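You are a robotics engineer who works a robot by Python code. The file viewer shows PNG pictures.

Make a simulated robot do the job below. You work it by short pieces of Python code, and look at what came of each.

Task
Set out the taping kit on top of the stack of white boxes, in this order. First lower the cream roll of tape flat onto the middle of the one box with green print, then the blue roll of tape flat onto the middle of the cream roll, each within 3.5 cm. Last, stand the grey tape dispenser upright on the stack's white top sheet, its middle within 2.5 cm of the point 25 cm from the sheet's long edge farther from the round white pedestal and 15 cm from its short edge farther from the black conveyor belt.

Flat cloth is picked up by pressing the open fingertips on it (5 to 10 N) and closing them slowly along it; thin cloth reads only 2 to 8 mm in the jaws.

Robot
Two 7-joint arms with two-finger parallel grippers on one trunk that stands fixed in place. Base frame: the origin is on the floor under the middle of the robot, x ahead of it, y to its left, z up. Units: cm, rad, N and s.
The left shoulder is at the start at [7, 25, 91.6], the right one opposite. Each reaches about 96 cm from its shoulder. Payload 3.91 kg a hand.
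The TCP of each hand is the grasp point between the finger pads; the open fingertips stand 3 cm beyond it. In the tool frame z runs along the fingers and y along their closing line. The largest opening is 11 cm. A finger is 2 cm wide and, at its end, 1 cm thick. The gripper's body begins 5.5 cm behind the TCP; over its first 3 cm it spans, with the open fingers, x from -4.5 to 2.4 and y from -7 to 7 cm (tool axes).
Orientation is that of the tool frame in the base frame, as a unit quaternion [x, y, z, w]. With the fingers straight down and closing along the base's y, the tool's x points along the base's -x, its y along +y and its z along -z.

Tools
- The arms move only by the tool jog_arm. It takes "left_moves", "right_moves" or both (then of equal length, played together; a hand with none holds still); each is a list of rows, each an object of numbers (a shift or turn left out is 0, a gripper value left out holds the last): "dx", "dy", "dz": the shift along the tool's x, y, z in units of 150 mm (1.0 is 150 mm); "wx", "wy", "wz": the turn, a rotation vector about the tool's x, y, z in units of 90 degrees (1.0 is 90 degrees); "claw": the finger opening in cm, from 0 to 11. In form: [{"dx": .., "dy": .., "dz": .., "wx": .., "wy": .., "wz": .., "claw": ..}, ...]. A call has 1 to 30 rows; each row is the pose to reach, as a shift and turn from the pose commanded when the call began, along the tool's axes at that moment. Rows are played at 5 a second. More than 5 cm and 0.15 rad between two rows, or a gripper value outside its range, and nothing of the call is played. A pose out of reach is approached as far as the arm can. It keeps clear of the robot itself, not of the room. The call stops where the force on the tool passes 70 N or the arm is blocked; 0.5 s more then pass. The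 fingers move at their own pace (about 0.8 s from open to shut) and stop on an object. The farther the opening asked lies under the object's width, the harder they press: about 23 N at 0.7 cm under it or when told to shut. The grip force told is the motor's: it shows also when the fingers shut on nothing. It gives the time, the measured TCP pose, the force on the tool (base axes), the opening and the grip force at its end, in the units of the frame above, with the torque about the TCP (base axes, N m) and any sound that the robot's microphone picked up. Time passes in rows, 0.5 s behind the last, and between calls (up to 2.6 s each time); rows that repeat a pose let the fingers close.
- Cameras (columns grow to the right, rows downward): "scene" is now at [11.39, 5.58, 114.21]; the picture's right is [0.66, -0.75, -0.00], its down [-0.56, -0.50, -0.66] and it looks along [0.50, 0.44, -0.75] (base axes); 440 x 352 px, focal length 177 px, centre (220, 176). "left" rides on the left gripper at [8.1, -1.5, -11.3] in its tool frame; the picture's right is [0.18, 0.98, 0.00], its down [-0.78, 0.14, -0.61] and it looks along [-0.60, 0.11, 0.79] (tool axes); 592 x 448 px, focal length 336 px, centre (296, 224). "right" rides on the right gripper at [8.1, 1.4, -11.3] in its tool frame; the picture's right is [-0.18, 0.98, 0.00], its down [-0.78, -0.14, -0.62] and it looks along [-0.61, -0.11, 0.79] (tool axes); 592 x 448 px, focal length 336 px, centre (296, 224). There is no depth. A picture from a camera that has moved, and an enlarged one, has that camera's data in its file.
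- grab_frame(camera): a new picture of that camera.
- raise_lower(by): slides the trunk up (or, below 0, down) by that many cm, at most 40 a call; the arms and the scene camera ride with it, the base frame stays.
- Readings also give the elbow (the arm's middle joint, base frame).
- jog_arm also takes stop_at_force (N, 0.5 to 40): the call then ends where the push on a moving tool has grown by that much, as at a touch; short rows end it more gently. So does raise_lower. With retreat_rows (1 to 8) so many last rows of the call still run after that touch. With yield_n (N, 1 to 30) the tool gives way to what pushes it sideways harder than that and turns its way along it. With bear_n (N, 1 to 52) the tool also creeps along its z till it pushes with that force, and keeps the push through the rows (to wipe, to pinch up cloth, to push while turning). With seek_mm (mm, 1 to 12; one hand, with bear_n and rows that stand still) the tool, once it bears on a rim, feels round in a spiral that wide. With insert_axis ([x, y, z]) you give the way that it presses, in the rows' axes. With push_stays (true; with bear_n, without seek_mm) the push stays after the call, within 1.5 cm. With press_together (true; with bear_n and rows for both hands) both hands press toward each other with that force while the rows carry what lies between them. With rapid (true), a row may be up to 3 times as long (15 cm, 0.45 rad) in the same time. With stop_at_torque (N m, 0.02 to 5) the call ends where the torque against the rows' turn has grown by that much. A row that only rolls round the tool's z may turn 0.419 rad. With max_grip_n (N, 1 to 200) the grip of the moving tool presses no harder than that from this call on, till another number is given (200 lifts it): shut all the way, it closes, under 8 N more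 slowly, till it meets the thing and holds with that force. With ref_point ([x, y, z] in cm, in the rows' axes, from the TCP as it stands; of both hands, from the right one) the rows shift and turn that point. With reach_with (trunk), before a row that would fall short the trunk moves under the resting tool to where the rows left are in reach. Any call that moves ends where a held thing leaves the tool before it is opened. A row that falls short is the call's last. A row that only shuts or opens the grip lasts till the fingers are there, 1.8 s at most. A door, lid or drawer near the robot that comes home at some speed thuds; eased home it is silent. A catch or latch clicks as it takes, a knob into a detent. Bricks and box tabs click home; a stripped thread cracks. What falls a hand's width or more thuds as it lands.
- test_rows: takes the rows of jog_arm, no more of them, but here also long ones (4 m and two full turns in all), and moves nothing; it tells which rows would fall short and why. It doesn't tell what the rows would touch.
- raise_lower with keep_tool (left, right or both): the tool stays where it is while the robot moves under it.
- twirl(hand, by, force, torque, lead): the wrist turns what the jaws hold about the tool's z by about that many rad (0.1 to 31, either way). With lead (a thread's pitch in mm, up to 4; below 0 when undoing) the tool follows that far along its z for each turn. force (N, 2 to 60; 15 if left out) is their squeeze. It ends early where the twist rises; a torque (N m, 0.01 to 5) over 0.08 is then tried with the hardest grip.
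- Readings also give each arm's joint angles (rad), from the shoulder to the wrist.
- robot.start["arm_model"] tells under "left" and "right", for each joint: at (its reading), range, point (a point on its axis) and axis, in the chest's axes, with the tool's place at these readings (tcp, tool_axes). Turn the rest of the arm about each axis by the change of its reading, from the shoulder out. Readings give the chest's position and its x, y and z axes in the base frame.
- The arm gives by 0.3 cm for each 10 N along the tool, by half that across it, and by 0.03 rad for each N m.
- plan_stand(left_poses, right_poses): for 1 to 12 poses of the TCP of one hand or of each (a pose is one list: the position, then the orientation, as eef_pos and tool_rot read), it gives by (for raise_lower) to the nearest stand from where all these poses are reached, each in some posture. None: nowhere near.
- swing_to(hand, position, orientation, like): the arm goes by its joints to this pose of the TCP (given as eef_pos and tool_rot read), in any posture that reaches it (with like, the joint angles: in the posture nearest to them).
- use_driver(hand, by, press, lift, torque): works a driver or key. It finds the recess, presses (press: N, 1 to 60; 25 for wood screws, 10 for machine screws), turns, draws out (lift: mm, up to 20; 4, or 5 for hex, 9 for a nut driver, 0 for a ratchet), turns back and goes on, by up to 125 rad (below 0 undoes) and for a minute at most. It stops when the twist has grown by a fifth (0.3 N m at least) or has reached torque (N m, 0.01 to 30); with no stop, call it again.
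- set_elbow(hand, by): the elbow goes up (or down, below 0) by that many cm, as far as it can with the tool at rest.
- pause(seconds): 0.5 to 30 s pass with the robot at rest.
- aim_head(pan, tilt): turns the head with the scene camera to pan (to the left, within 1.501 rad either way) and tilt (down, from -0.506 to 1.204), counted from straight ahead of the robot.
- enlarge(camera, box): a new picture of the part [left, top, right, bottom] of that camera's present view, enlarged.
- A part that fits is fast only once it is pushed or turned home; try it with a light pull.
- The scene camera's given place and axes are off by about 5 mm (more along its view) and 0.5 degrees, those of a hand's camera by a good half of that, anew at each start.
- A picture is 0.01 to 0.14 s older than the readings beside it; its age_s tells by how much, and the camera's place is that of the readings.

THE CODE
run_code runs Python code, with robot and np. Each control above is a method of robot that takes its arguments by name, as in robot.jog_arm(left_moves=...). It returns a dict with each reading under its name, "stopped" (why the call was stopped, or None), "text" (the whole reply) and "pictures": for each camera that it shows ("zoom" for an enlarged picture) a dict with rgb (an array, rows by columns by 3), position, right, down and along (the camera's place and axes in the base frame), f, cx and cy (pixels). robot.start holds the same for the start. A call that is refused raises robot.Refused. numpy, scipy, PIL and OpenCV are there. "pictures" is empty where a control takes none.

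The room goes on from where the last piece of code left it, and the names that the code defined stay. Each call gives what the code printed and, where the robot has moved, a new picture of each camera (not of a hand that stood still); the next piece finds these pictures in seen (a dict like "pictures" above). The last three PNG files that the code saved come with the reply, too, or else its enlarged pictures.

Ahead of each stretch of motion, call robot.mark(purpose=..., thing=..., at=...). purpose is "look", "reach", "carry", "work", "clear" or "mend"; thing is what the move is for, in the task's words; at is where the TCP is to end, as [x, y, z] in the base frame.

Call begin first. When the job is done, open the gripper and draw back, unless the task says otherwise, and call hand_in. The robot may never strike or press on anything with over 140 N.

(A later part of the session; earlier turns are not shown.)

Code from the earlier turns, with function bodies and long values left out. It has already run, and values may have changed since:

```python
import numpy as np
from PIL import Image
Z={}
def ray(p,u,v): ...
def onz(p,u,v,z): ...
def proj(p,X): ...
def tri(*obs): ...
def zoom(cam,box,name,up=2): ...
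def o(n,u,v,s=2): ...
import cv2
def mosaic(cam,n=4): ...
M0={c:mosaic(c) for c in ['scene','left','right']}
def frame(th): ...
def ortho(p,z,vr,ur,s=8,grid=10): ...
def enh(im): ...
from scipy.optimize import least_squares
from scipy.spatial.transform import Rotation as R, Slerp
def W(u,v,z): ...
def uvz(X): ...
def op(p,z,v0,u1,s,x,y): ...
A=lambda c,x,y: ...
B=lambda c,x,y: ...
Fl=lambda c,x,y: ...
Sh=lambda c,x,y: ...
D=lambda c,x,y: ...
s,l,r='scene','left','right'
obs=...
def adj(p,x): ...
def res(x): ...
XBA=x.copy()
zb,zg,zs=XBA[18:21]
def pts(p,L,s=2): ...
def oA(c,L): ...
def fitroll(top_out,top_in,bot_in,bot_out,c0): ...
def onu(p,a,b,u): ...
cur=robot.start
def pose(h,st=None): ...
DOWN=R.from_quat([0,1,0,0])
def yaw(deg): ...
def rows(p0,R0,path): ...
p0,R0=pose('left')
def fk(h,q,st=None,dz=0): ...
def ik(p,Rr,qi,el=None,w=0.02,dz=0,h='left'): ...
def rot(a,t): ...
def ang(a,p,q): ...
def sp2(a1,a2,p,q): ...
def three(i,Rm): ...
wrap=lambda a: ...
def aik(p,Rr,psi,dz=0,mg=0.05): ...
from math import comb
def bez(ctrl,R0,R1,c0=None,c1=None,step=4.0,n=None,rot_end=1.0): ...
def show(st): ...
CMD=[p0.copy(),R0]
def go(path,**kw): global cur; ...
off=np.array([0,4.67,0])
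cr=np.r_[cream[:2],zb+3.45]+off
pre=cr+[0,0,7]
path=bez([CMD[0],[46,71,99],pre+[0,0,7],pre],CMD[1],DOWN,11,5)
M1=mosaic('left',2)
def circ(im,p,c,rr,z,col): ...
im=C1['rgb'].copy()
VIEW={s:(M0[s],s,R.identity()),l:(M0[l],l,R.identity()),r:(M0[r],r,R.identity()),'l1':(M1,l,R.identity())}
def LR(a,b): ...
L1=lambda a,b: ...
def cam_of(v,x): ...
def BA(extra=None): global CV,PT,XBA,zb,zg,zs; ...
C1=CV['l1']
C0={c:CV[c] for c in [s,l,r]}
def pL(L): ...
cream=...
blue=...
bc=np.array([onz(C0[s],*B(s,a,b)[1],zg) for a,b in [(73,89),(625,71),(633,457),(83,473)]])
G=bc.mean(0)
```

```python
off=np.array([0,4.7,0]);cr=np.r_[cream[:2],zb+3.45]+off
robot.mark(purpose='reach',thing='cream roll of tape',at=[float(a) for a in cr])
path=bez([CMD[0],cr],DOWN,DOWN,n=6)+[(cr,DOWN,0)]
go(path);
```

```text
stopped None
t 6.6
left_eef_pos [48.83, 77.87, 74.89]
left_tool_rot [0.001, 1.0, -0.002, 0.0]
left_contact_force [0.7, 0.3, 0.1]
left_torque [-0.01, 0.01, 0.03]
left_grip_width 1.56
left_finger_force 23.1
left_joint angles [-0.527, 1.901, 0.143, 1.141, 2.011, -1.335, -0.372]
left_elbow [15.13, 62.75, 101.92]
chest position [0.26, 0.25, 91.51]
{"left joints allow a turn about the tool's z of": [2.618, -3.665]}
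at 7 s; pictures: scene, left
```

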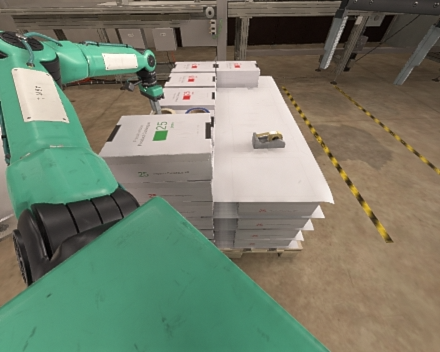

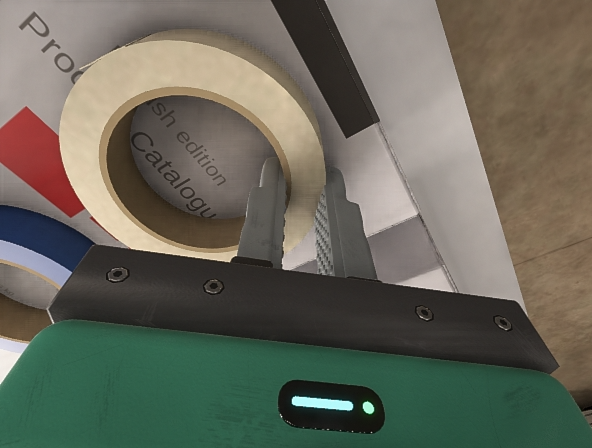

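```python
grip_c=cur; hold_c=cur['left_eef_pos'][2]-zb
offc=np.r_[np.array(cur['left_eef_pos'][:2])-cream[:2],0];print(offc,hold_c)
tc=G+offc+[0,0,hold_c]
path=bez([CMD[0],CMD[0]+[0,0,13],CMD[0]+[0,0,20],tc+[0,0,11],tc+[0,0,1.5]],DOWN,DOWN,step=3.5)
for p,_,_ in path: print(uvz(p-offc)-[5.6,0,hold_c])
print(robot.test_rows(left_moves=rows(*CMD,path))['text'])
robot.mark(purpose='carry',thing='cream roll of tape',at=[float(a) for a in tc])
assert all((uvz(p-offc)[0]-5.6>73) or (p[2]-hold_c>zg+1.4) for p,_,_ in path)
go(path);
```

```text
[-0.12  4.81  0.  ] 3.6556917003876634
[ 80.04 -19.88  71.37]
[ 80.04 -19.88  72.34]
[ 80.03 -19.88  73.86]
[ 79.95 -19.86  75.86]
[ 79.69 -19.8   78.25]
[ 79.06 -19.65  80.91]
[ 77.76 -19.34  83.59]
[ 75.67 -18.84  85.93]
[ 72.97 -18.19  87.69]
[ 69.94 -17.46  88.86]
[ 66.8  -16.71  89.51]
[ 63.71 -15.97  89.72]
[ 60.8  -15.27  89.51]
[ 58.2  -14.65  88.92]
[ 56.06 -14.13  87.94]
[ 54.58 -13.78  86.66]
[ 53.86 -13.61  85.34]
[ 53.67 -13.56  84.39]
[ 53.66 -13.56  84.05]
every row is in reach
stopped stopped in row 9 (left hand): the held thing left the tool; the commanded pose is now the measured one
t 8.9
left_eef_pos [45.24, 72.34, 91.0]
left_tool_rot [0.0, 1.0, -0.002, 0.0]
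left_contact_force [0.5, 0.0, 0.0]
left_torque [0.0, 0.0, -0.01]
left_grip_width 0.0
left_finger_force 17.8
left_joint angles [-0.019, 1.974, -0.012, 1.325, 1.97, -1.634, -0.232]
left_elbow [9.34, 61.57, 107.5]
chest position [0.24, 0.21, 91.53]
{"left joints allow a turn about the tool's z of": [2.793, -3.665], 'heard': 'thud', 'stopped in row 9 (left hand)': 'the held thing left the tool; the commanded pose is now the measured one'}
at 9 s; pictures: scene, left
```

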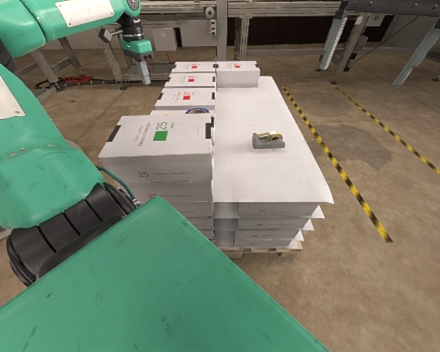

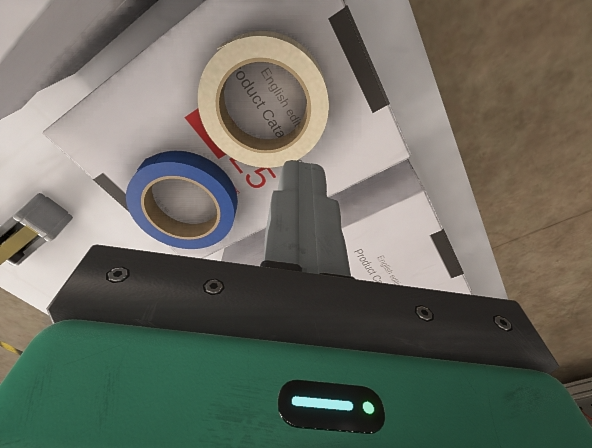

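```python
drop=cur
M2=mosaic('left',4);S2=mosaic('scene',4)
g=grip_c['pictures']['left'] if 'left' in grip_c['pictures'] else None
print(grip_c['pictures'].keys())
Image.fromarray(g['rgb'][60:300,130:430]).resize((1200,960),Image.LANCZOS).save('a.png')
Image.fromarray(M2['rgb'][0:1200,400:1800]).save('b.png')
zoom('scene',[110,40,180,96],'s_fing')
```

```text
dict_keys([])
Traceback (most recent call last):
  File "code20", line 5, in <module>
    Image.fromarray(g['rgb'][60:300,130:430]).resize((1200,960),Image.LANCZOS).save('a.png')
                    ~^^^^^^^
TypeError: 'NoneType' object is not subscriptable
at 9 s; pictures: 112_zoom.png, 113_zoom.png, 114_zoom.png
```

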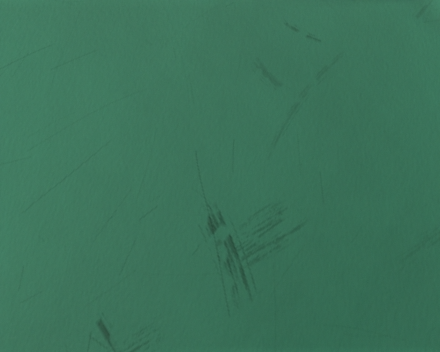

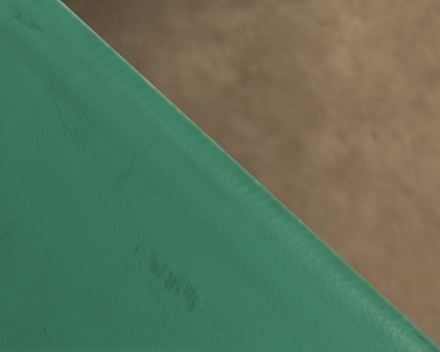

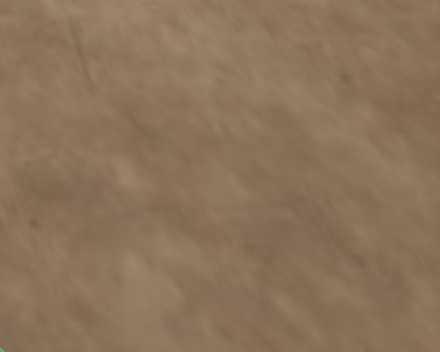

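```python
Image.fromarray(M2['rgb'][0:1200,400:1800]).save('b.png')
p=zoom('scene',[110,40,180,96],'s_fing')
p=adj(p,XBA[:6]);tp=np.array(cur['left_eef_pos'])
im=cv2.resize(p['rgb'],None,fx=2,fy=2,interpolation=cv2.INTER_CUBIC)
for d in [[-1,-1,-3],[1,-1,-3],[-1,1,-3],[-1,0,0],[-2.4,-7,5.5],[-2.4,7,5.5]]:
    q=proj(p,tp+d)*2;cv2.circle(im,(int(q[0]),int(q[1])),3,(255,0,0),-1)
Image.fromarray(im).save('s_fing.png')
# fingertip corner by triangulation in the tool frame from two openings
def toolray(p,u,v,st):
    o_,d=ray(p,u,v);pp,Rr=pose('left',st);return Rr.inv().apply(o_-pp),Rr.inv().apply(d)
Image.fromarray(M0['left']['rgb'][480:1280,500:1900]).save('c.png')
for (u,v,y) in [(833*2,365*2,5.5),(803*2,420*2,5.5),(371*2,287*2,-5.5),(374*2,352*2,-5.5)]:
    for cam in [M0[l],C0[l]]:
        o_,d=toolray(cam,u,v,robot.start);print(o_+d*(y-o_[1])/d[1],end=' ')
    print()
```

```text
s_fing 1113.6 691.4 854.9 (352, 440, 3)
[1.07 5.5  2.15] [1.25 5.5  2.02] 
[-0.68  5.5   2.36] [-0.5   5.5   2.22] 
[ 0.24 -5.5   3.88] [ 0.55 -5.5   3.38] 
[-1.67 -5.5   4.03] [-1.36 -5.5   3.56]
at 9 s; pictures: b.png, s_fing.png, c.png
```

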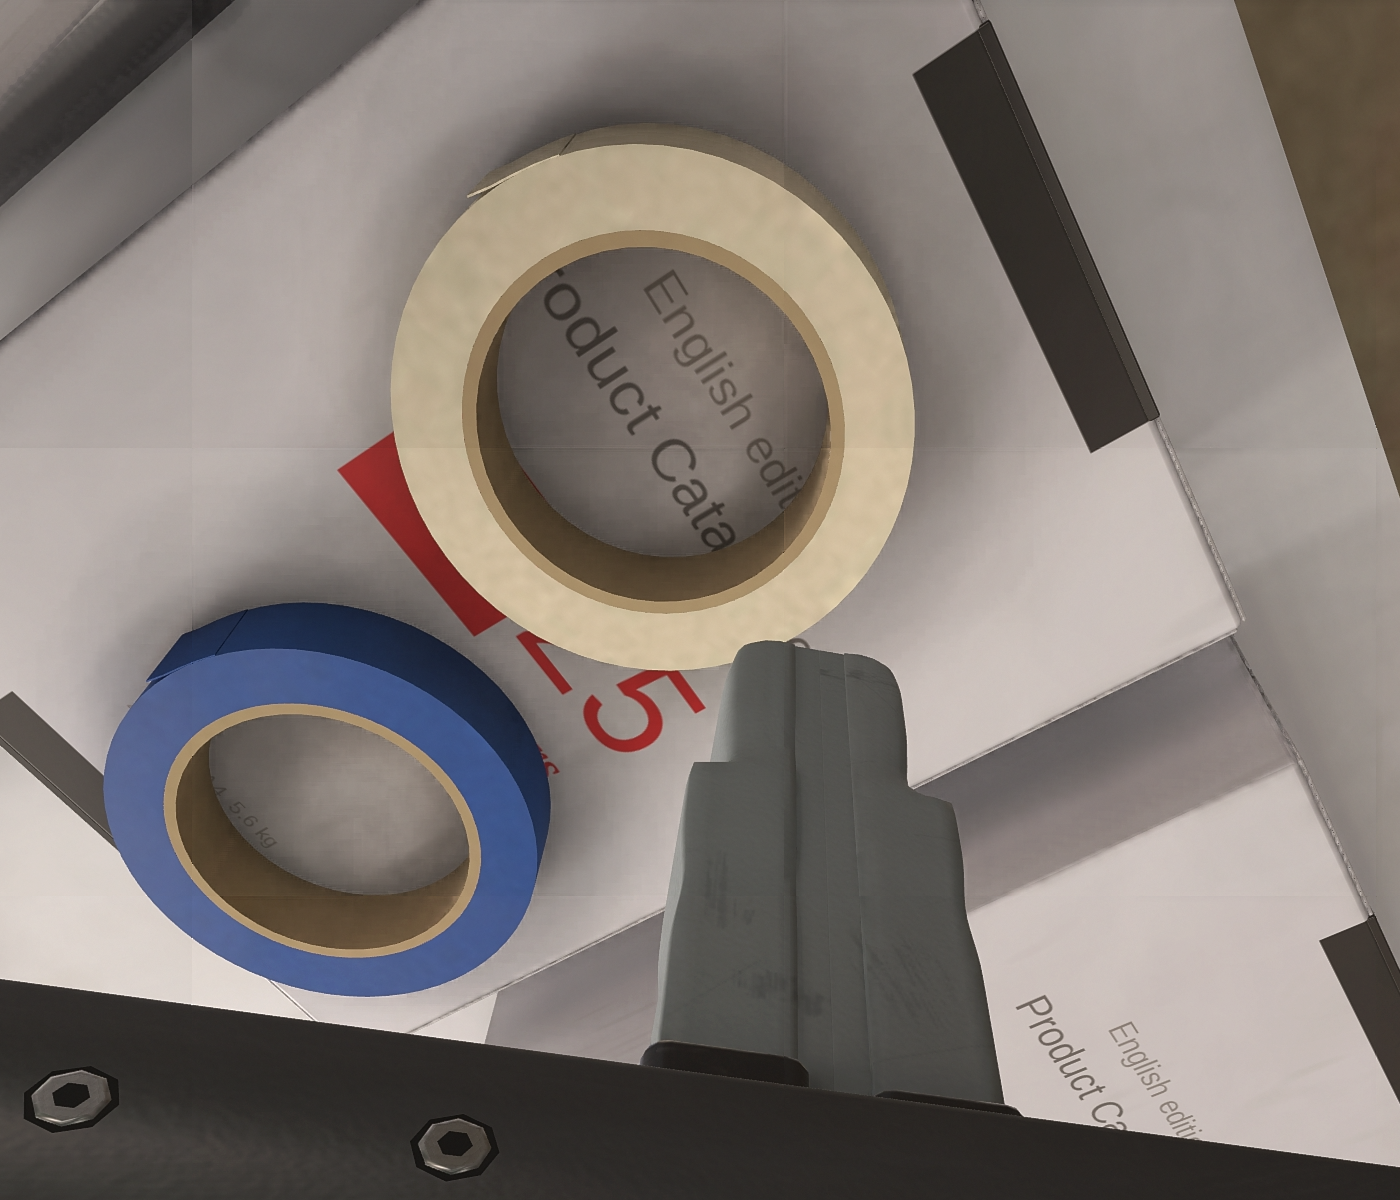

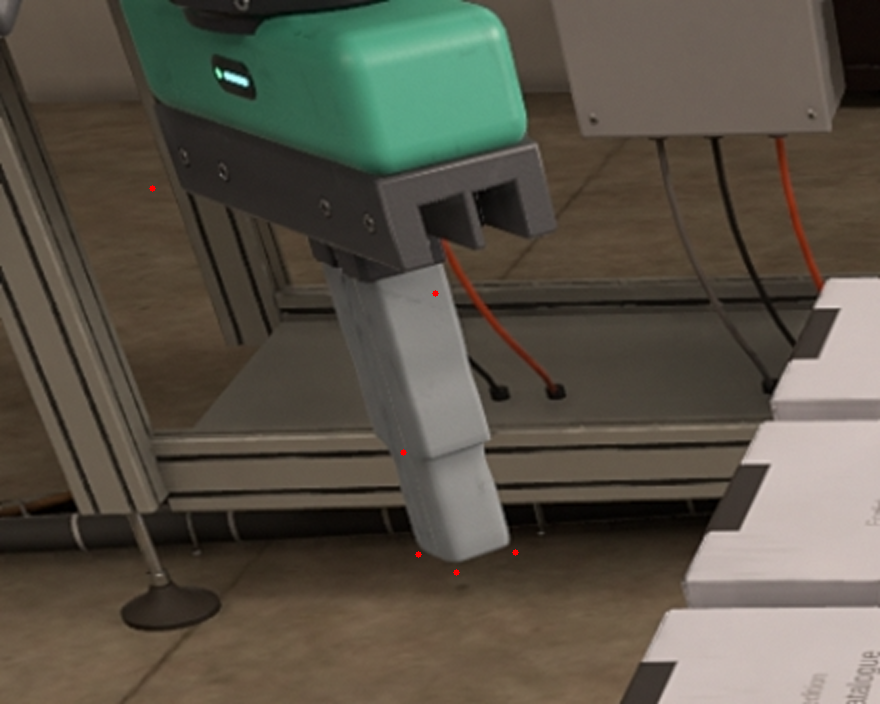

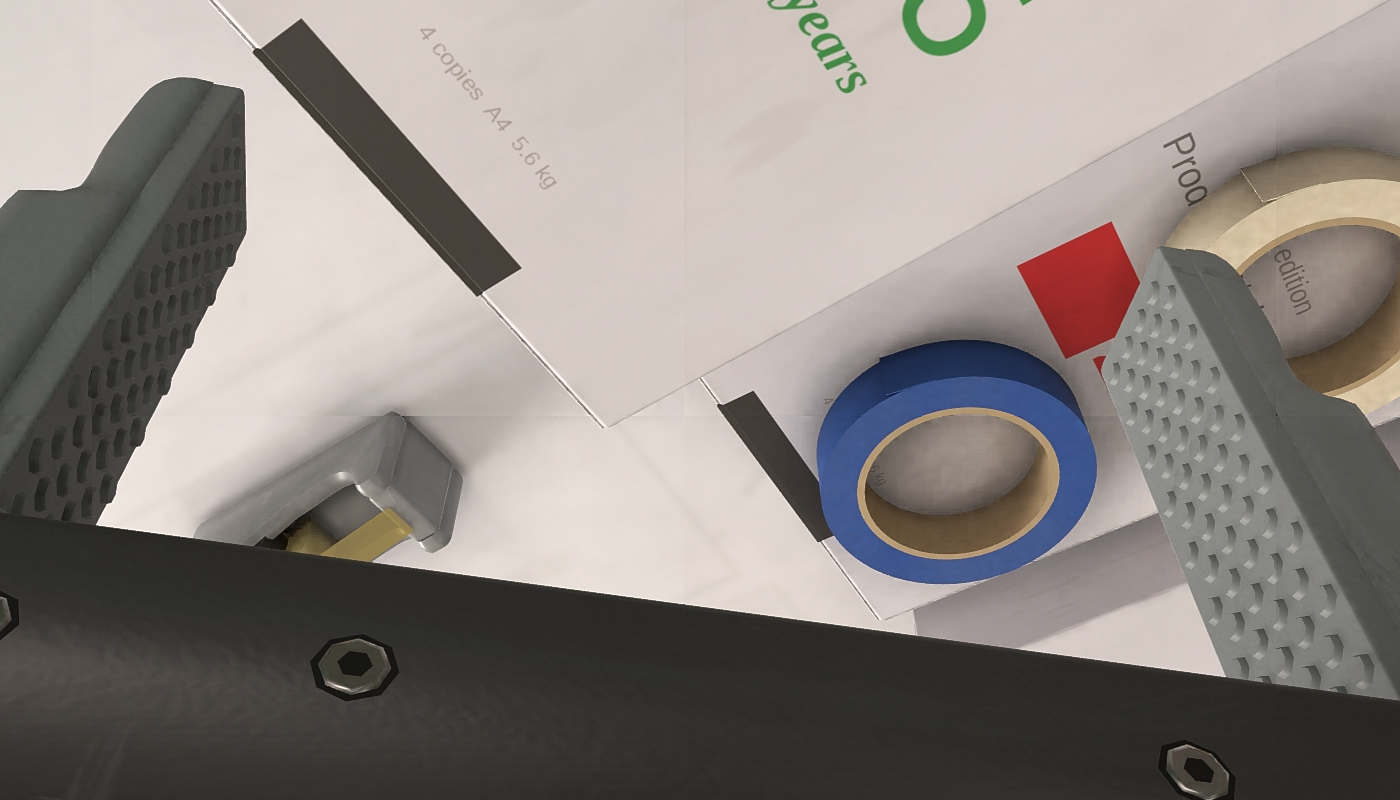

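```python
VIEW['l2']=(M2,l,R.identity())
L2=lambda a,b:('l2',np.array([a+400,b],float))
obs['r2'][1].append(L2(337,469));obs['r3'][1].append(L2(474,637));obs['r4'][1].append(L2(1091,453));obs['b3t2'][1].append(L2(1319,941))
obs['r5']=('b',[LR(977,38),L2(912,74)])
BA()
C1=CV['l1'];C2=CV['l2'];C0={c:CV[c] for c in [s,l,r]}
p2=lambda L:[(C2,a+400,b) for a,b in L]
cream0=cream.copy()
cream=fitroll(p2([(635,144),(915,425),(391,390),(675,671),(500,607),(850,595)]),p2([(640,247),(831,430),(476,408),(665,602)]),p2([(497,385),(672,557),(780,512)]),p2([(650,123),(760,143)]),(48,70))
blue2=fitroll(p2([(275,648),(104,790),(365,997),(538,860)]),p2([(295,713),(176,803),(350,950),(470,857)]),p2([(375,895),(250,838),(440,878)]),p2([(310,602),(550,800)]),(60,62))
```

```text
cost 8.170853793873421 [71.24 82.56 59.93] [0.22 0.23 0.25]
[ 0.07  0.24 -0.24] [ 0.56 -0.29  0.38]
[-0.19 -0.09  0.26] [-0.09 -0.02  0.27]
[ 0.17  0.01 -0.16] [-0.08  0.1  -0.17]
[47.32 69.79  5.61  3.81  2.57] [ 82.2  -18.77   0.  ] [-0.02 -0.02  0.    0.02 -0.07  0.03 -0.02 -0.03  0.02  0.01  0.02  0.03
 -0.03 -0.03  0.08]
[59.47 62.54  5.58  3.8   2.59] [86.15 -5.18  0.  ] [ 0.03  0.01  0.01  0.01  0.03  0.    0.01 -0.02  0.06 -0.08 -0.01 -0.02
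 -0.04]
at 9 s; pictures: none, as the robot has not moved
```

```python
cr=np.r_[cream[:2],zb+3.0]+off
robot.mark(purpose='mend',thing='cream roll of tape',at=[float(a) for a in cr])
path=bez([CMD[0],cr+[0,0,13],cr+[0,0,9],cr+[0,0,0.8]],CMD[1],DOWN,0,5,step=3)
go(path)
assert not cur['stopped']
go([(cr+[0,0,0.8-0.15*i],DOWN,None) for i in range(1,14)],stop_at_force=3);
```

```text
stopped None
t 11.1
left_eef_pos [47.25, 74.52, 75.15]
left_tool_rot [0.0, 1.0, -0.001, 0.0]
left_contact_force [0.6, 1.0, -0.5]
left_torque [0.01, -0.01, -0.03]
left_grip_width 5.01
left_finger_force 0.1
left_joint angles [-0.305, 1.843, 0.026, 1.309, 1.902, -1.367, -0.25]
left_elbow [11.87, 63.5, 101.34]
chest position [0.22, 0.2, 91.55]
{"left joints allow a turn about the tool's z of": [2.793, -3.665]}
stopped stopped in row 9 (left hand): the force on the tool changed by as much as was asked; the commanded pose now lies on the row's line, as far along as the tool got
t 13.4
left_eef_pos [47.35, 74.57, 74.29]
left_tool_rot [0.001, 1.0, 0.0, 0.0]
left_contact_force [0.2, 0.9, 1.6]
left_torque [0.02, -0.01, 0.0]
left_grip_width 4.99
left_finger_force 0.2
left_joint angles [-0.325, 1.836, 0.031, 1.314, 1.897, -1.349, -0.246]
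left_elbow [12.17, 63.75, 100.88]
chest position [0.21, 0.18, 91.55]
{"left joints allow a turn about the tool's z of": [2.793, -3.665], 'stopped in row 9 (left hand)': "the force on the tool changed by as much as was asked; the commanded pose now lies on the row's line, as far along as the tool got"}
at 13 s; pictures: scene, left
```

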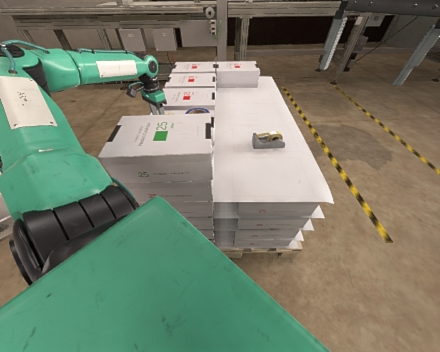

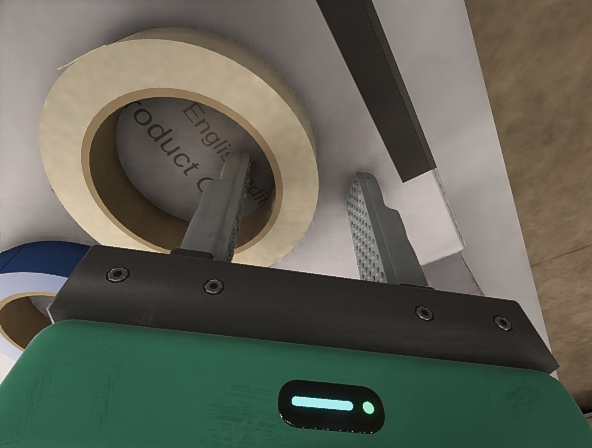

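```python
ztouch=74.29
cr=np.array([cr[0],cr[1],ztouch+0.08])
robot.mark(purpose='mend',thing='cream roll of tape',at=[float(a) for a in cr+[0,0,1.5]])
go([(cr,DOWN,3.5),(cr,DOWN,0)]);grip_c=cur
Pa=robot.grab_frame(camera='left')['pictures']['left']
go(bez([cr,cr+[0,0,1.5]],DOWN,DOWN,n=4));lift_c=cur
rb=robot.grab_frame(camera='left');Pb=rb['pictures']['left'];print(rb.get('t'))
Image.fromarray(np.hstack([Pa['rgb'][:300,:420],Pb['rgb'][:300,:420]])).resize((1680,600),Image.LANCZOS).save('a.png')
```

```text
stopped None
t 14.0
left_eef_pos [47.25, 74.46, 74.14]
left_tool_rot [0.001, 1.0, 0.0, -0.001]
left_contact_force [0.1, 0.4, 0.1]
left_torque [0.05, -0.04, -0.02]
left_grip_width 1.53
left_finger_force 22.7
left_joint angles [-0.312, 1.834, 0.024, 1.319, 1.892, -1.353, -0.241]
left_elbow [12.17, 63.7, 100.92]
chest position [0.22, 0.2, 91.54]
{"left joints allow a turn about the tool's z of": [2.793, -3.665]}
stopped None
t 15.1
left_eef_pos [47.23, 74.37, 75.7]
left_tool_rot [0.001, 1.0, 0.0, -0.001]
left_contact_force [0.1, 0.7, -1.3]
left_torque [0.06, -0.01, -0.02]
left_grip_width 1.53
left_finger_force 23.0
left_joint angles [-0.291, 1.845, 0.026, 1.316, 1.897, -1.379, -0.243]
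left_elbow [11.97, 63.47, 101.36]
chest position [0.22, 0.2, 91.55]
{"left joints allow a turn about the tool's z of": [2.793, -3.665]}
None
at 15 s; pictures: scene, left, a.png
```

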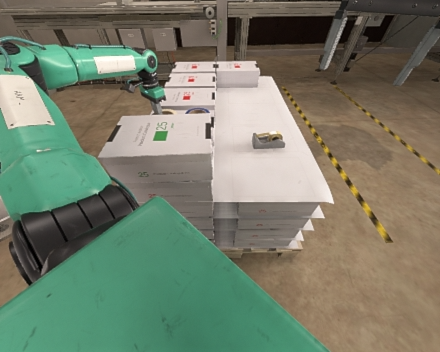

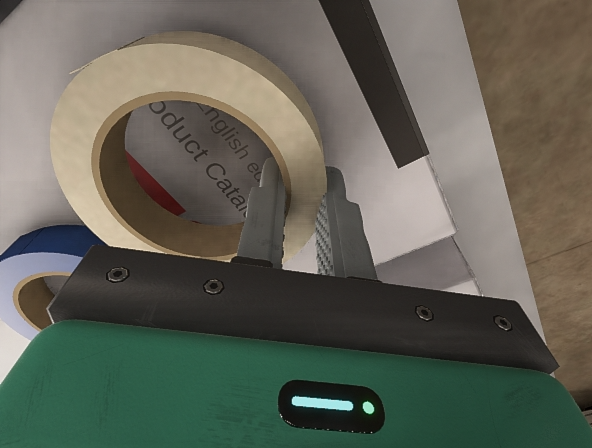

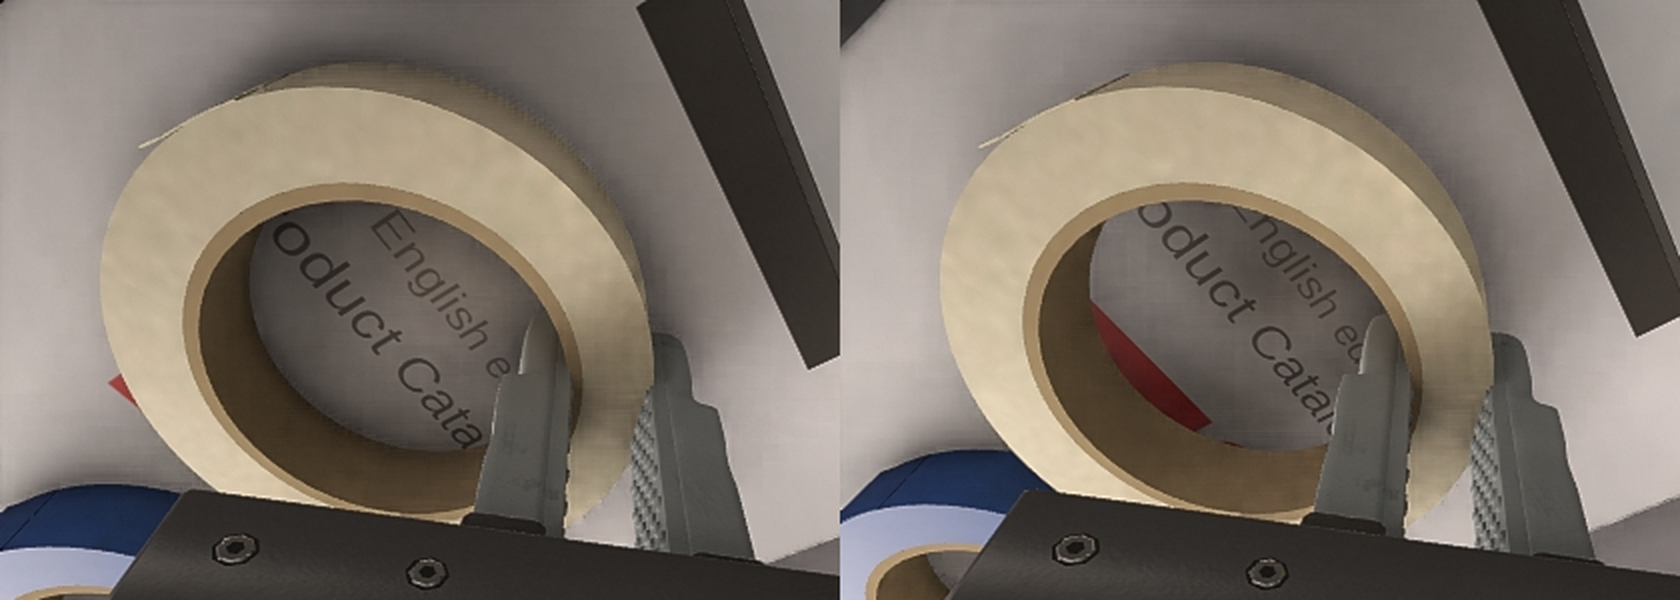

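```python
hold_c=2.95;offc=np.array([-0.05,4.72,0])
tc=G+offc+[0,0,hold_c]
path=bez([CMD[0],CMD[0]+[0,0,9],CMD[0]+[0,0,14],CMD[0]+[0,0,16],tc+[0,0,7],tc+[0,0,1.0]],DOWN,DOWN,step=2.2)
for p,_,_ in path: print(uvz(p-offc)-[5.6,0,hold_c])
print(robot.test_rows(left_moves=rows(*CMD,path))['text'])
robot.mark(purpose='carry',thing='cream roll of tape',at=[float(a) for a in tc])
assert all((uvz(p-offc)[0]-5.6>73.5) or (p[2]-hold_c>zg+.9) for p,_,_ in path)
go(path);
```

```text
[ 76.62 -18.72  73.09]
[ 76.62 -18.72  73.58]
[ 76.62 -18.72  74.36]
[ 76.62 -18.72  75.41]
[ 76.62 -18.72  76.7 ]
[ 76.59 -18.71  78.19]
[ 76.51 -18.7   79.87]
[ 76.29 -18.65  81.68]
[ 75.73 -18.52  83.54]
[ 74.58 -18.26  85.21]
[ 72.87 -17.88  86.39]
[ 70.88 -17.43  87.11]
[ 68.8  -16.96  87.52]
[ 66.69 -16.49  87.71]
[ 64.62 -16.02  87.75]
[ 62.62 -15.57  87.65]
[ 60.73 -15.15  87.44]
[ 58.97 -14.75  87.12]
[ 57.39 -14.4   86.7 ]
[ 56.02 -14.09  86.18]
[ 54.92 -13.84  85.56]
[ 54.16 -13.67  84.87]
[ 53.77 -13.58  84.2 ]
[ 53.67 -13.56  83.72]
[ 53.66 -13.56  83.55]
every row is in reach
stopped None
t 20.7
left_eef_pos [33.9, 54.84, 86.27]
left_tool_rot [0.001, 1.0, 0.0, -0.001]
left_contact_force [0.2, -0.1, -1.3]
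left_torque [0.05, 0.01, 0.03]
left_grip_width 1.53
left_finger_force 23.1
left_joint angles [0.637, 2.089, -0.562, 2.089, 1.993, -1.487, 0.202]
left_elbow [-2.76, 60.26, 107.69]
chest position [0.26, 0.15, 91.71]
{"left joints allow a turn about the tool's z of": [3.316, -3.142]}
at 21 s; pictures: scene, left
```

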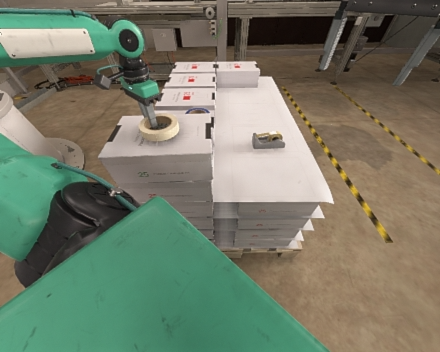

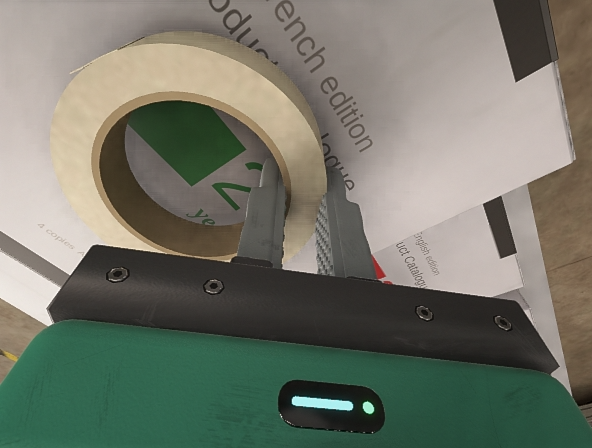

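```python
p_=CMD[0].copy()
go([(p_+[0,0,-0.2*i],DOWN,None) for i in range(1,10)],stop_at_force=2.5);
zoom('scene',[95,85,220,185],'a');
```

```text
stopped stopped in row 6 (left hand): the force on the tool changed by as much as was asked; the commanded pose now lies on the row's line, as far along as the tool got
t 22.4
left_eef_pos [33.9, 54.8, 85.62]
left_tool_rot [0.001, 1.0, 0.0, -0.001]
left_contact_force [0.0, -0.1, -1.0]
left_torque [0.06, 0.01, 0.0]
left_grip_width 1.53
left_finger_force 23.2
left_joint angles [0.639, 2.087, -0.583, 2.096, 1.983, -1.47, 0.204]
left_elbow [-2.94, 60.54, 107.85]
chest position [0.25, 0.15, 91.7]
{"left joints allow a turn about the tool's z of": [3.316, -3.142], 'stopped in row 6 (left hand)': "the force on the tool changed by as much as was asked; the commanded pose now lies on the row's line, as far along as the tool got"}
a 623.6 440.0 320.3 (352, 440, 3)
at 22 s; pictures: scene, left, a.png
```

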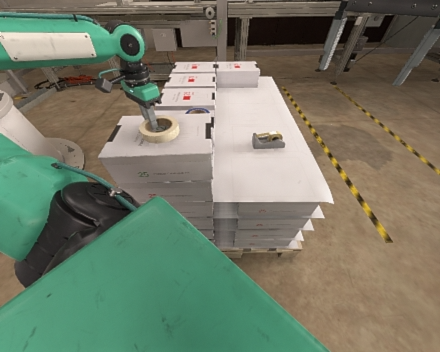

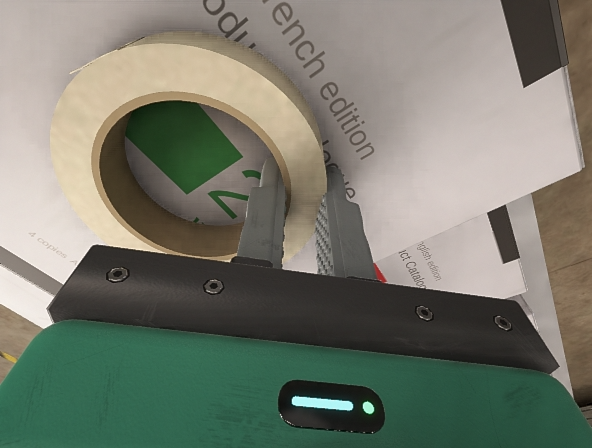

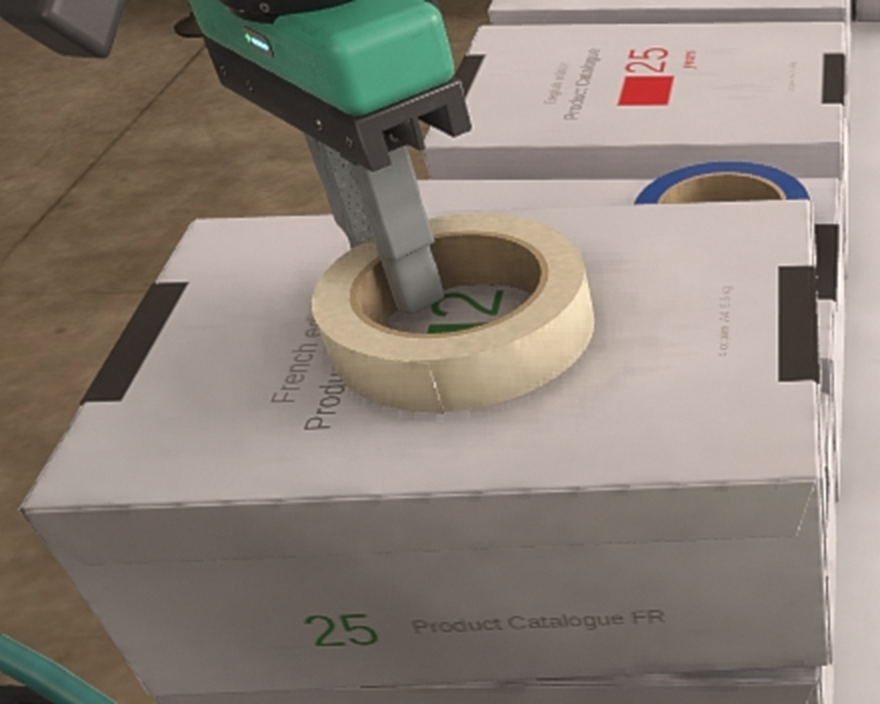

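```python
CMD[:]=[np.array([p_[0],p_[1],85.62]),DOWN];a_=CMD[0].copy()
robot.mark(purpose='clear',thing='cream roll of tape',at=[float(a) for a in a_+[0,0,4.5]])
go([(a_,DOWN,5)]+bez([a_,a_+[0,0,4.5]],DOWN,DOWN,n=3));assert not cur['stopped']
bl=np.array([59.5,62.52+4.69,74.55])
path=bez([CMD[0],CMD[0]+[5,2.5,2.5],bl+[0,0,22],bl+[0,0,14],bl+[0,0,8],bl],DOWN,DOWN,step=3.5)
for p,_,_ in path: print(uvz(p)-[0,0,3])
assert all(uvz(p)[0]>78 or p[2]-3>86.8 for p,_,_ in path)
print(robot.test_rows(left_moves=rows(*CMD,path))['text'])
robot.mark(purpose='reach',thing='blue roll of tape',at=[float(a) for a in bl])
go(path);
```

```text
stopped None
t 24.0
left_eef_pos [33.91, 54.97, 90.12]
left_tool_rot [0.0, 1.0, -0.001, -0.002]
left_contact_force [0.1, -0.9, -0.2]
left_torque [-0.02, 0.0, 0.02]
left_grip_width 5.03
left_finger_force 0.2
left_joint angles [0.628, 2.101, -0.471, 2.044, 2.046, -1.569, 0.19]
left_elbow [-3.14, 60.06, 108.31]
chest position [0.25, 0.15, 91.71]
{"left joints allow a turn about the tool's z of": [3.316, -3.142]}
[ 62.77 -16.95  87.26]
[ 63.72 -16.66  87.62]
[ 65.24 -16.19  88.09]
[ 67.26 -15.57  88.59]
[ 69.71 -14.8   89.05]
[ 72.49 -13.92  89.41]
[ 75.54 -12.96  89.57]
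[ 78.75 -11.95  89.42]
[ 81.99 -10.92  88.8 ]
[85.01 -9.96 87.45]
[87.36 -9.21 85.17]
[88.65 -8.8  82.29]
[89.16 -8.64 79.4 ]
[89.32 -8.59 76.81]
[89.35 -8.58 74.64]
[89.35 -8.58 72.98]
[89.35 -8.58 71.92]
[89.35 -8.58 71.55]
every row is in reach
stopped None
t 28.1
left_eef_pos [59.39, 67.05, 74.29]
left_tool_rot [0.0, 1.0, 0.001, 0.0]
left_contact_force [0.4, -0.4, -0.6]
left_torque [0.02, -0.01, -0.02]
left_grip_width 5.03
left_finger_force 0.0
left_joint angles [-0.841, 2.133, 0.34, 1.155, 2.166, -1.232, -0.188]
left_elbow [24.82, 58.37, 104.56]
chest position [0.38, 0.22, 91.68]
{"left joints allow a turn about the tool's z of": [2.793, -3.491]}
at 28 s; pictures: scene, left
```

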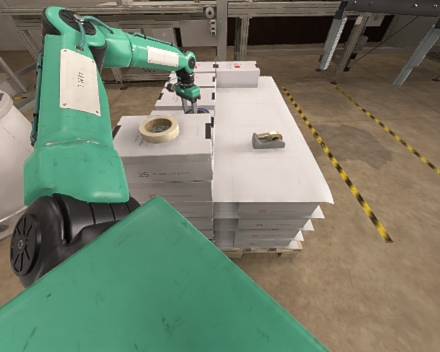

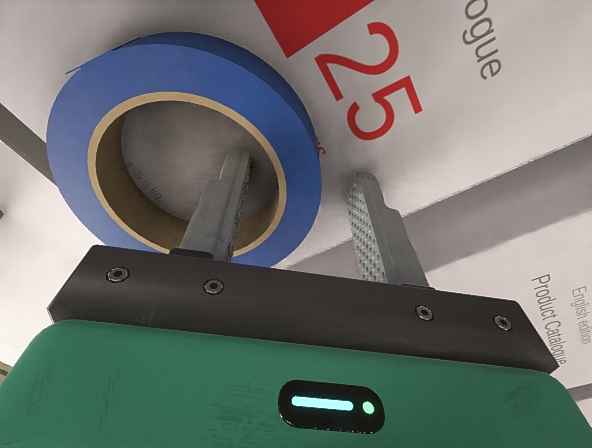

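```python
go([(CMD[0],DOWN,0)]);grip_b=cur
Pa=robot.grab_frame(camera='left')['pictures']['left']
p=adj(robot.enlarge(camera='scene',box=[95,85,220,185])['pictures']['zoom'],XBA[:6])
im=cv2.resize(p['rgb'],None,fx=2,fy=2,interpolation=cv2.INTER_CUBIC);p2x=dict(p,f=p['f']*2,cx=p['cx']*2,cy=p['cy']*2)
circ(im,p2x,G,5.6,zg+2.55,(255,0,0));circ(im,p2x,G,3.8,zg+2.55,(255,0,0))
for c in bc: q=proj(p2x,c);cv2.circle(im,(int(q[0]),int(q[1])),3,(0,0,255),-1)
Image.fromarray(im).save('a.png')
```

```text
stopped None
t 28.8
left_eef_pos [59.42, 67.06, 74.33]
left_tool_rot [0.0, 1.0, 0.0, 0.0]
left_contact_force [0.6, 0.2, 1.2]
left_torque [0.01, -0.01, -0.04]
left_grip_width 1.56
left_finger_force 23.0
left_joint angles [-0.845, 2.133, 0.342, 1.152, 2.168, -1.234, -0.192]
left_elbow [24.82, 58.37, 104.56]
chest position [0.37, 0.21, 91.68]
{'left_mean force': [-0.18, 0.36, 0.44], 'right_mean force': [0.18, 0.11, 0.2], "left joints allow a turn about the tool's z of": [2.793, -3.491]}
at 29 s; pictures: scene, left, a.png
```

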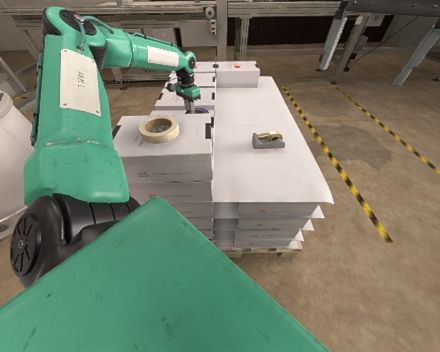

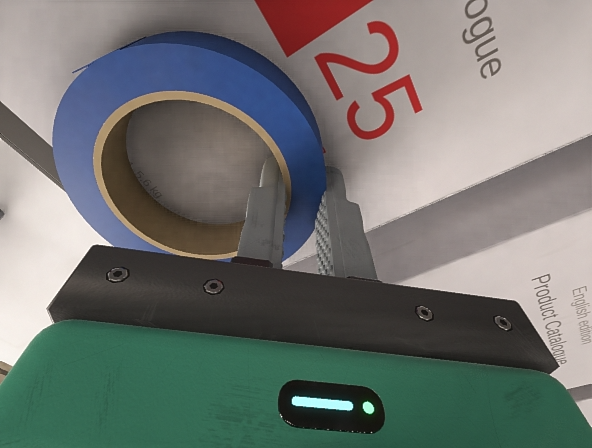

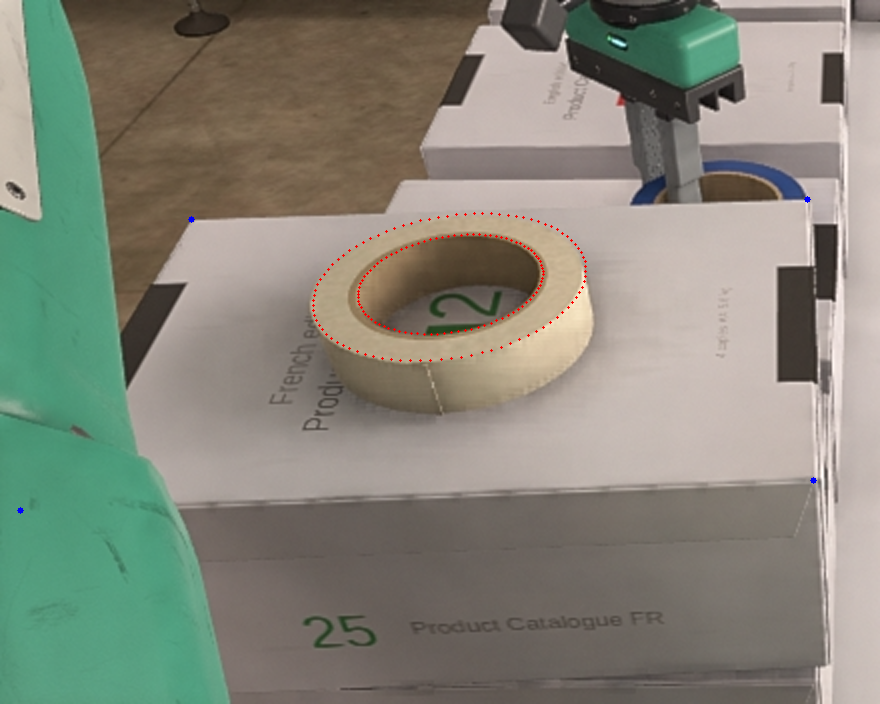

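```python
hold_b=3.05;offb=np.array([-0.05,4.66,0])
tb=G+offb+[0,0,2.55+hold_b]
path=bez([CMD[0],CMD[0]+[0,0,8],CMD[0]+[-2,0,14],CMD[0]+[-3,0,21],tb+[0,0,6],tb+[0,0,1.2]],DOWN,DOWN,n=30)
for p,_,_ in path: print(uvz(p-offb)-[5.6,0,hold_b])
print(robot.test_rows(left_moves=rows(*CMD,path))['text'])
assert all((uvz(p-offb)[0]-5.6>73) or (p[2]-hold_b>zg+1.5) for p,_,_ in path)
assert all((uvz(p-offb)[0]-5.6>67) or (p[2]-hold_b>zg+3.7) for p,_,_ in path)
robot.mark(purpose='carry',thing='blue roll of tape',at=[float(a) for a in tb])
go(path);zoom('scene',[115,85,200,153],'a');
```

```text
[80.61 -5.13 71.63]
[80.61 -5.14 72.02]
[80.6  -5.14 72.65]
[80.57 -5.17 73.5 ]
[80.53 -5.21 74.54]
[80.44 -5.28 75.77]
[80.29 -5.39 77.15]
[80.05 -5.55 78.66]
[79.68 -5.77 80.27]
[79.1  -6.06 81.93]
[78.26 -6.42 83.56]
[77.12 -6.86 85.06]
[75.69 -7.36 86.36]
[74.04 -7.9  87.42]
[72.24 -8.45 88.24]
[70.36 -9.01 88.85]
[68.45 -9.57 89.27]
[ 66.55 -10.11  89.53]
[ 64.68 -10.62  89.65]
[ 62.88 -11.12  89.65]
[ 61.16 -11.58  89.55]
[ 59.56 -12.01  89.36]
[ 58.1  -12.4   89.08]
[ 56.79 -12.74  88.73]
[ 55.67 -13.04  88.31]
[ 54.77 -13.27  87.83]
[ 54.13 -13.44  87.31]
[ 53.77 -13.53  86.81]
[ 53.67 -13.56  86.43]
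[ 53.66 -13.56  86.3 ]
every row is in reach
stopped None
t 35.1
left_eef_pos [33.9, 54.83, 89.31]
left_tool_rot [0.0, 1.0, 0.001, -0.001]
left_contact_force [-0.3, 0.5, -1.3]
left_torque [0.02, 0.01, -0.01]
left_grip_width 1.56
left_finger_force 23.1
left_joint angles [0.668, 2.065, -0.494, 2.056, 2.012, -1.59, 0.213]
left_elbow [-2.77, 60.58, 107.19]
chest position [0.23, 0.18, 91.58]
{"left joints allow a turn about the tool's z of": [3.316, -3.142]}
a 917.1 543.5 471.1 (352, 440, 3)
at 35 s; pictures: scene, left, a.png
```

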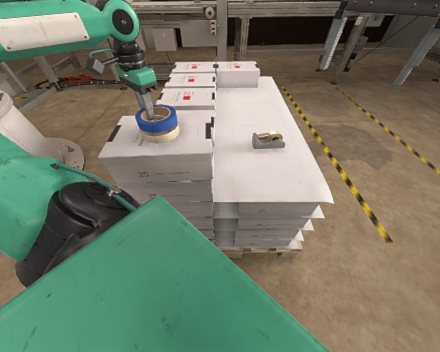

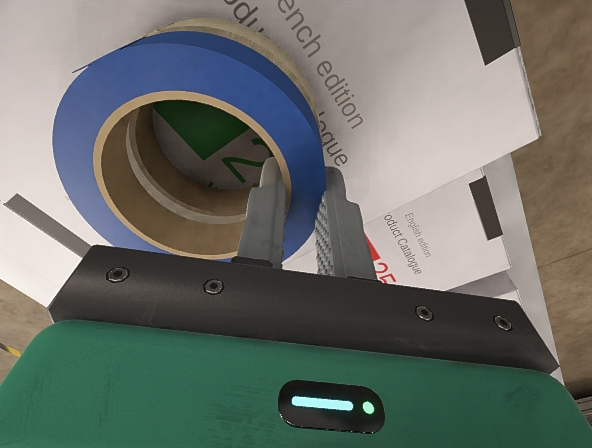

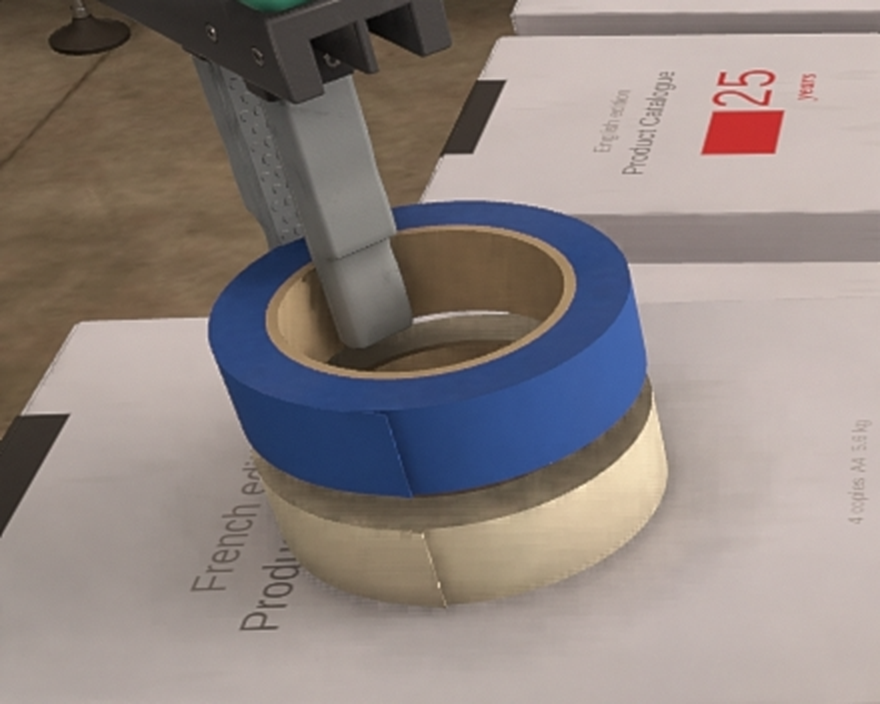

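```python
p_=CMD[0].copy()
go([(p_+[0,0,-d],DOWN,None) for d in [.35,.7,.9,1.1,1.3,1.5,1.7,1.9]],stop_at_force=2.5);
zoom('scene',[115,85,200,153],'a');
```

```text
stopped stopped in row 6 (left hand): the force on the tool changed by as much as was asked; the commanded pose now lies on the row's line, as far along as the tool got
t 36.9
left_eef_pos [33.88, 54.84, 88.19]
left_tool_rot [0.0, 1.0, 0.0, 0.0]
left_contact_force [0.0, 0.3, -0.3]
left_torque [0.02, -0.06, 0.04]
left_grip_width 1.56
left_finger_force 22.8
left_joint angles [0.675, 2.061, -0.524, 2.07, 1.998, -1.566, 0.216]
left_elbow [-2.8, 60.49, 106.58]
chest position [0.22, 0.18, 91.58]
{"left joints allow a turn about the tool's z of": [3.316, -3.142], 'stopped in row 6 (left hand)': "the force on the tool changed by as much as was asked; the commanded pose now lies on the row's line, as far along as the tool got"}
a 917.1 543.5 471.1 (352, 440, 3)
at 37 s; pictures: scene, left, a.png
```

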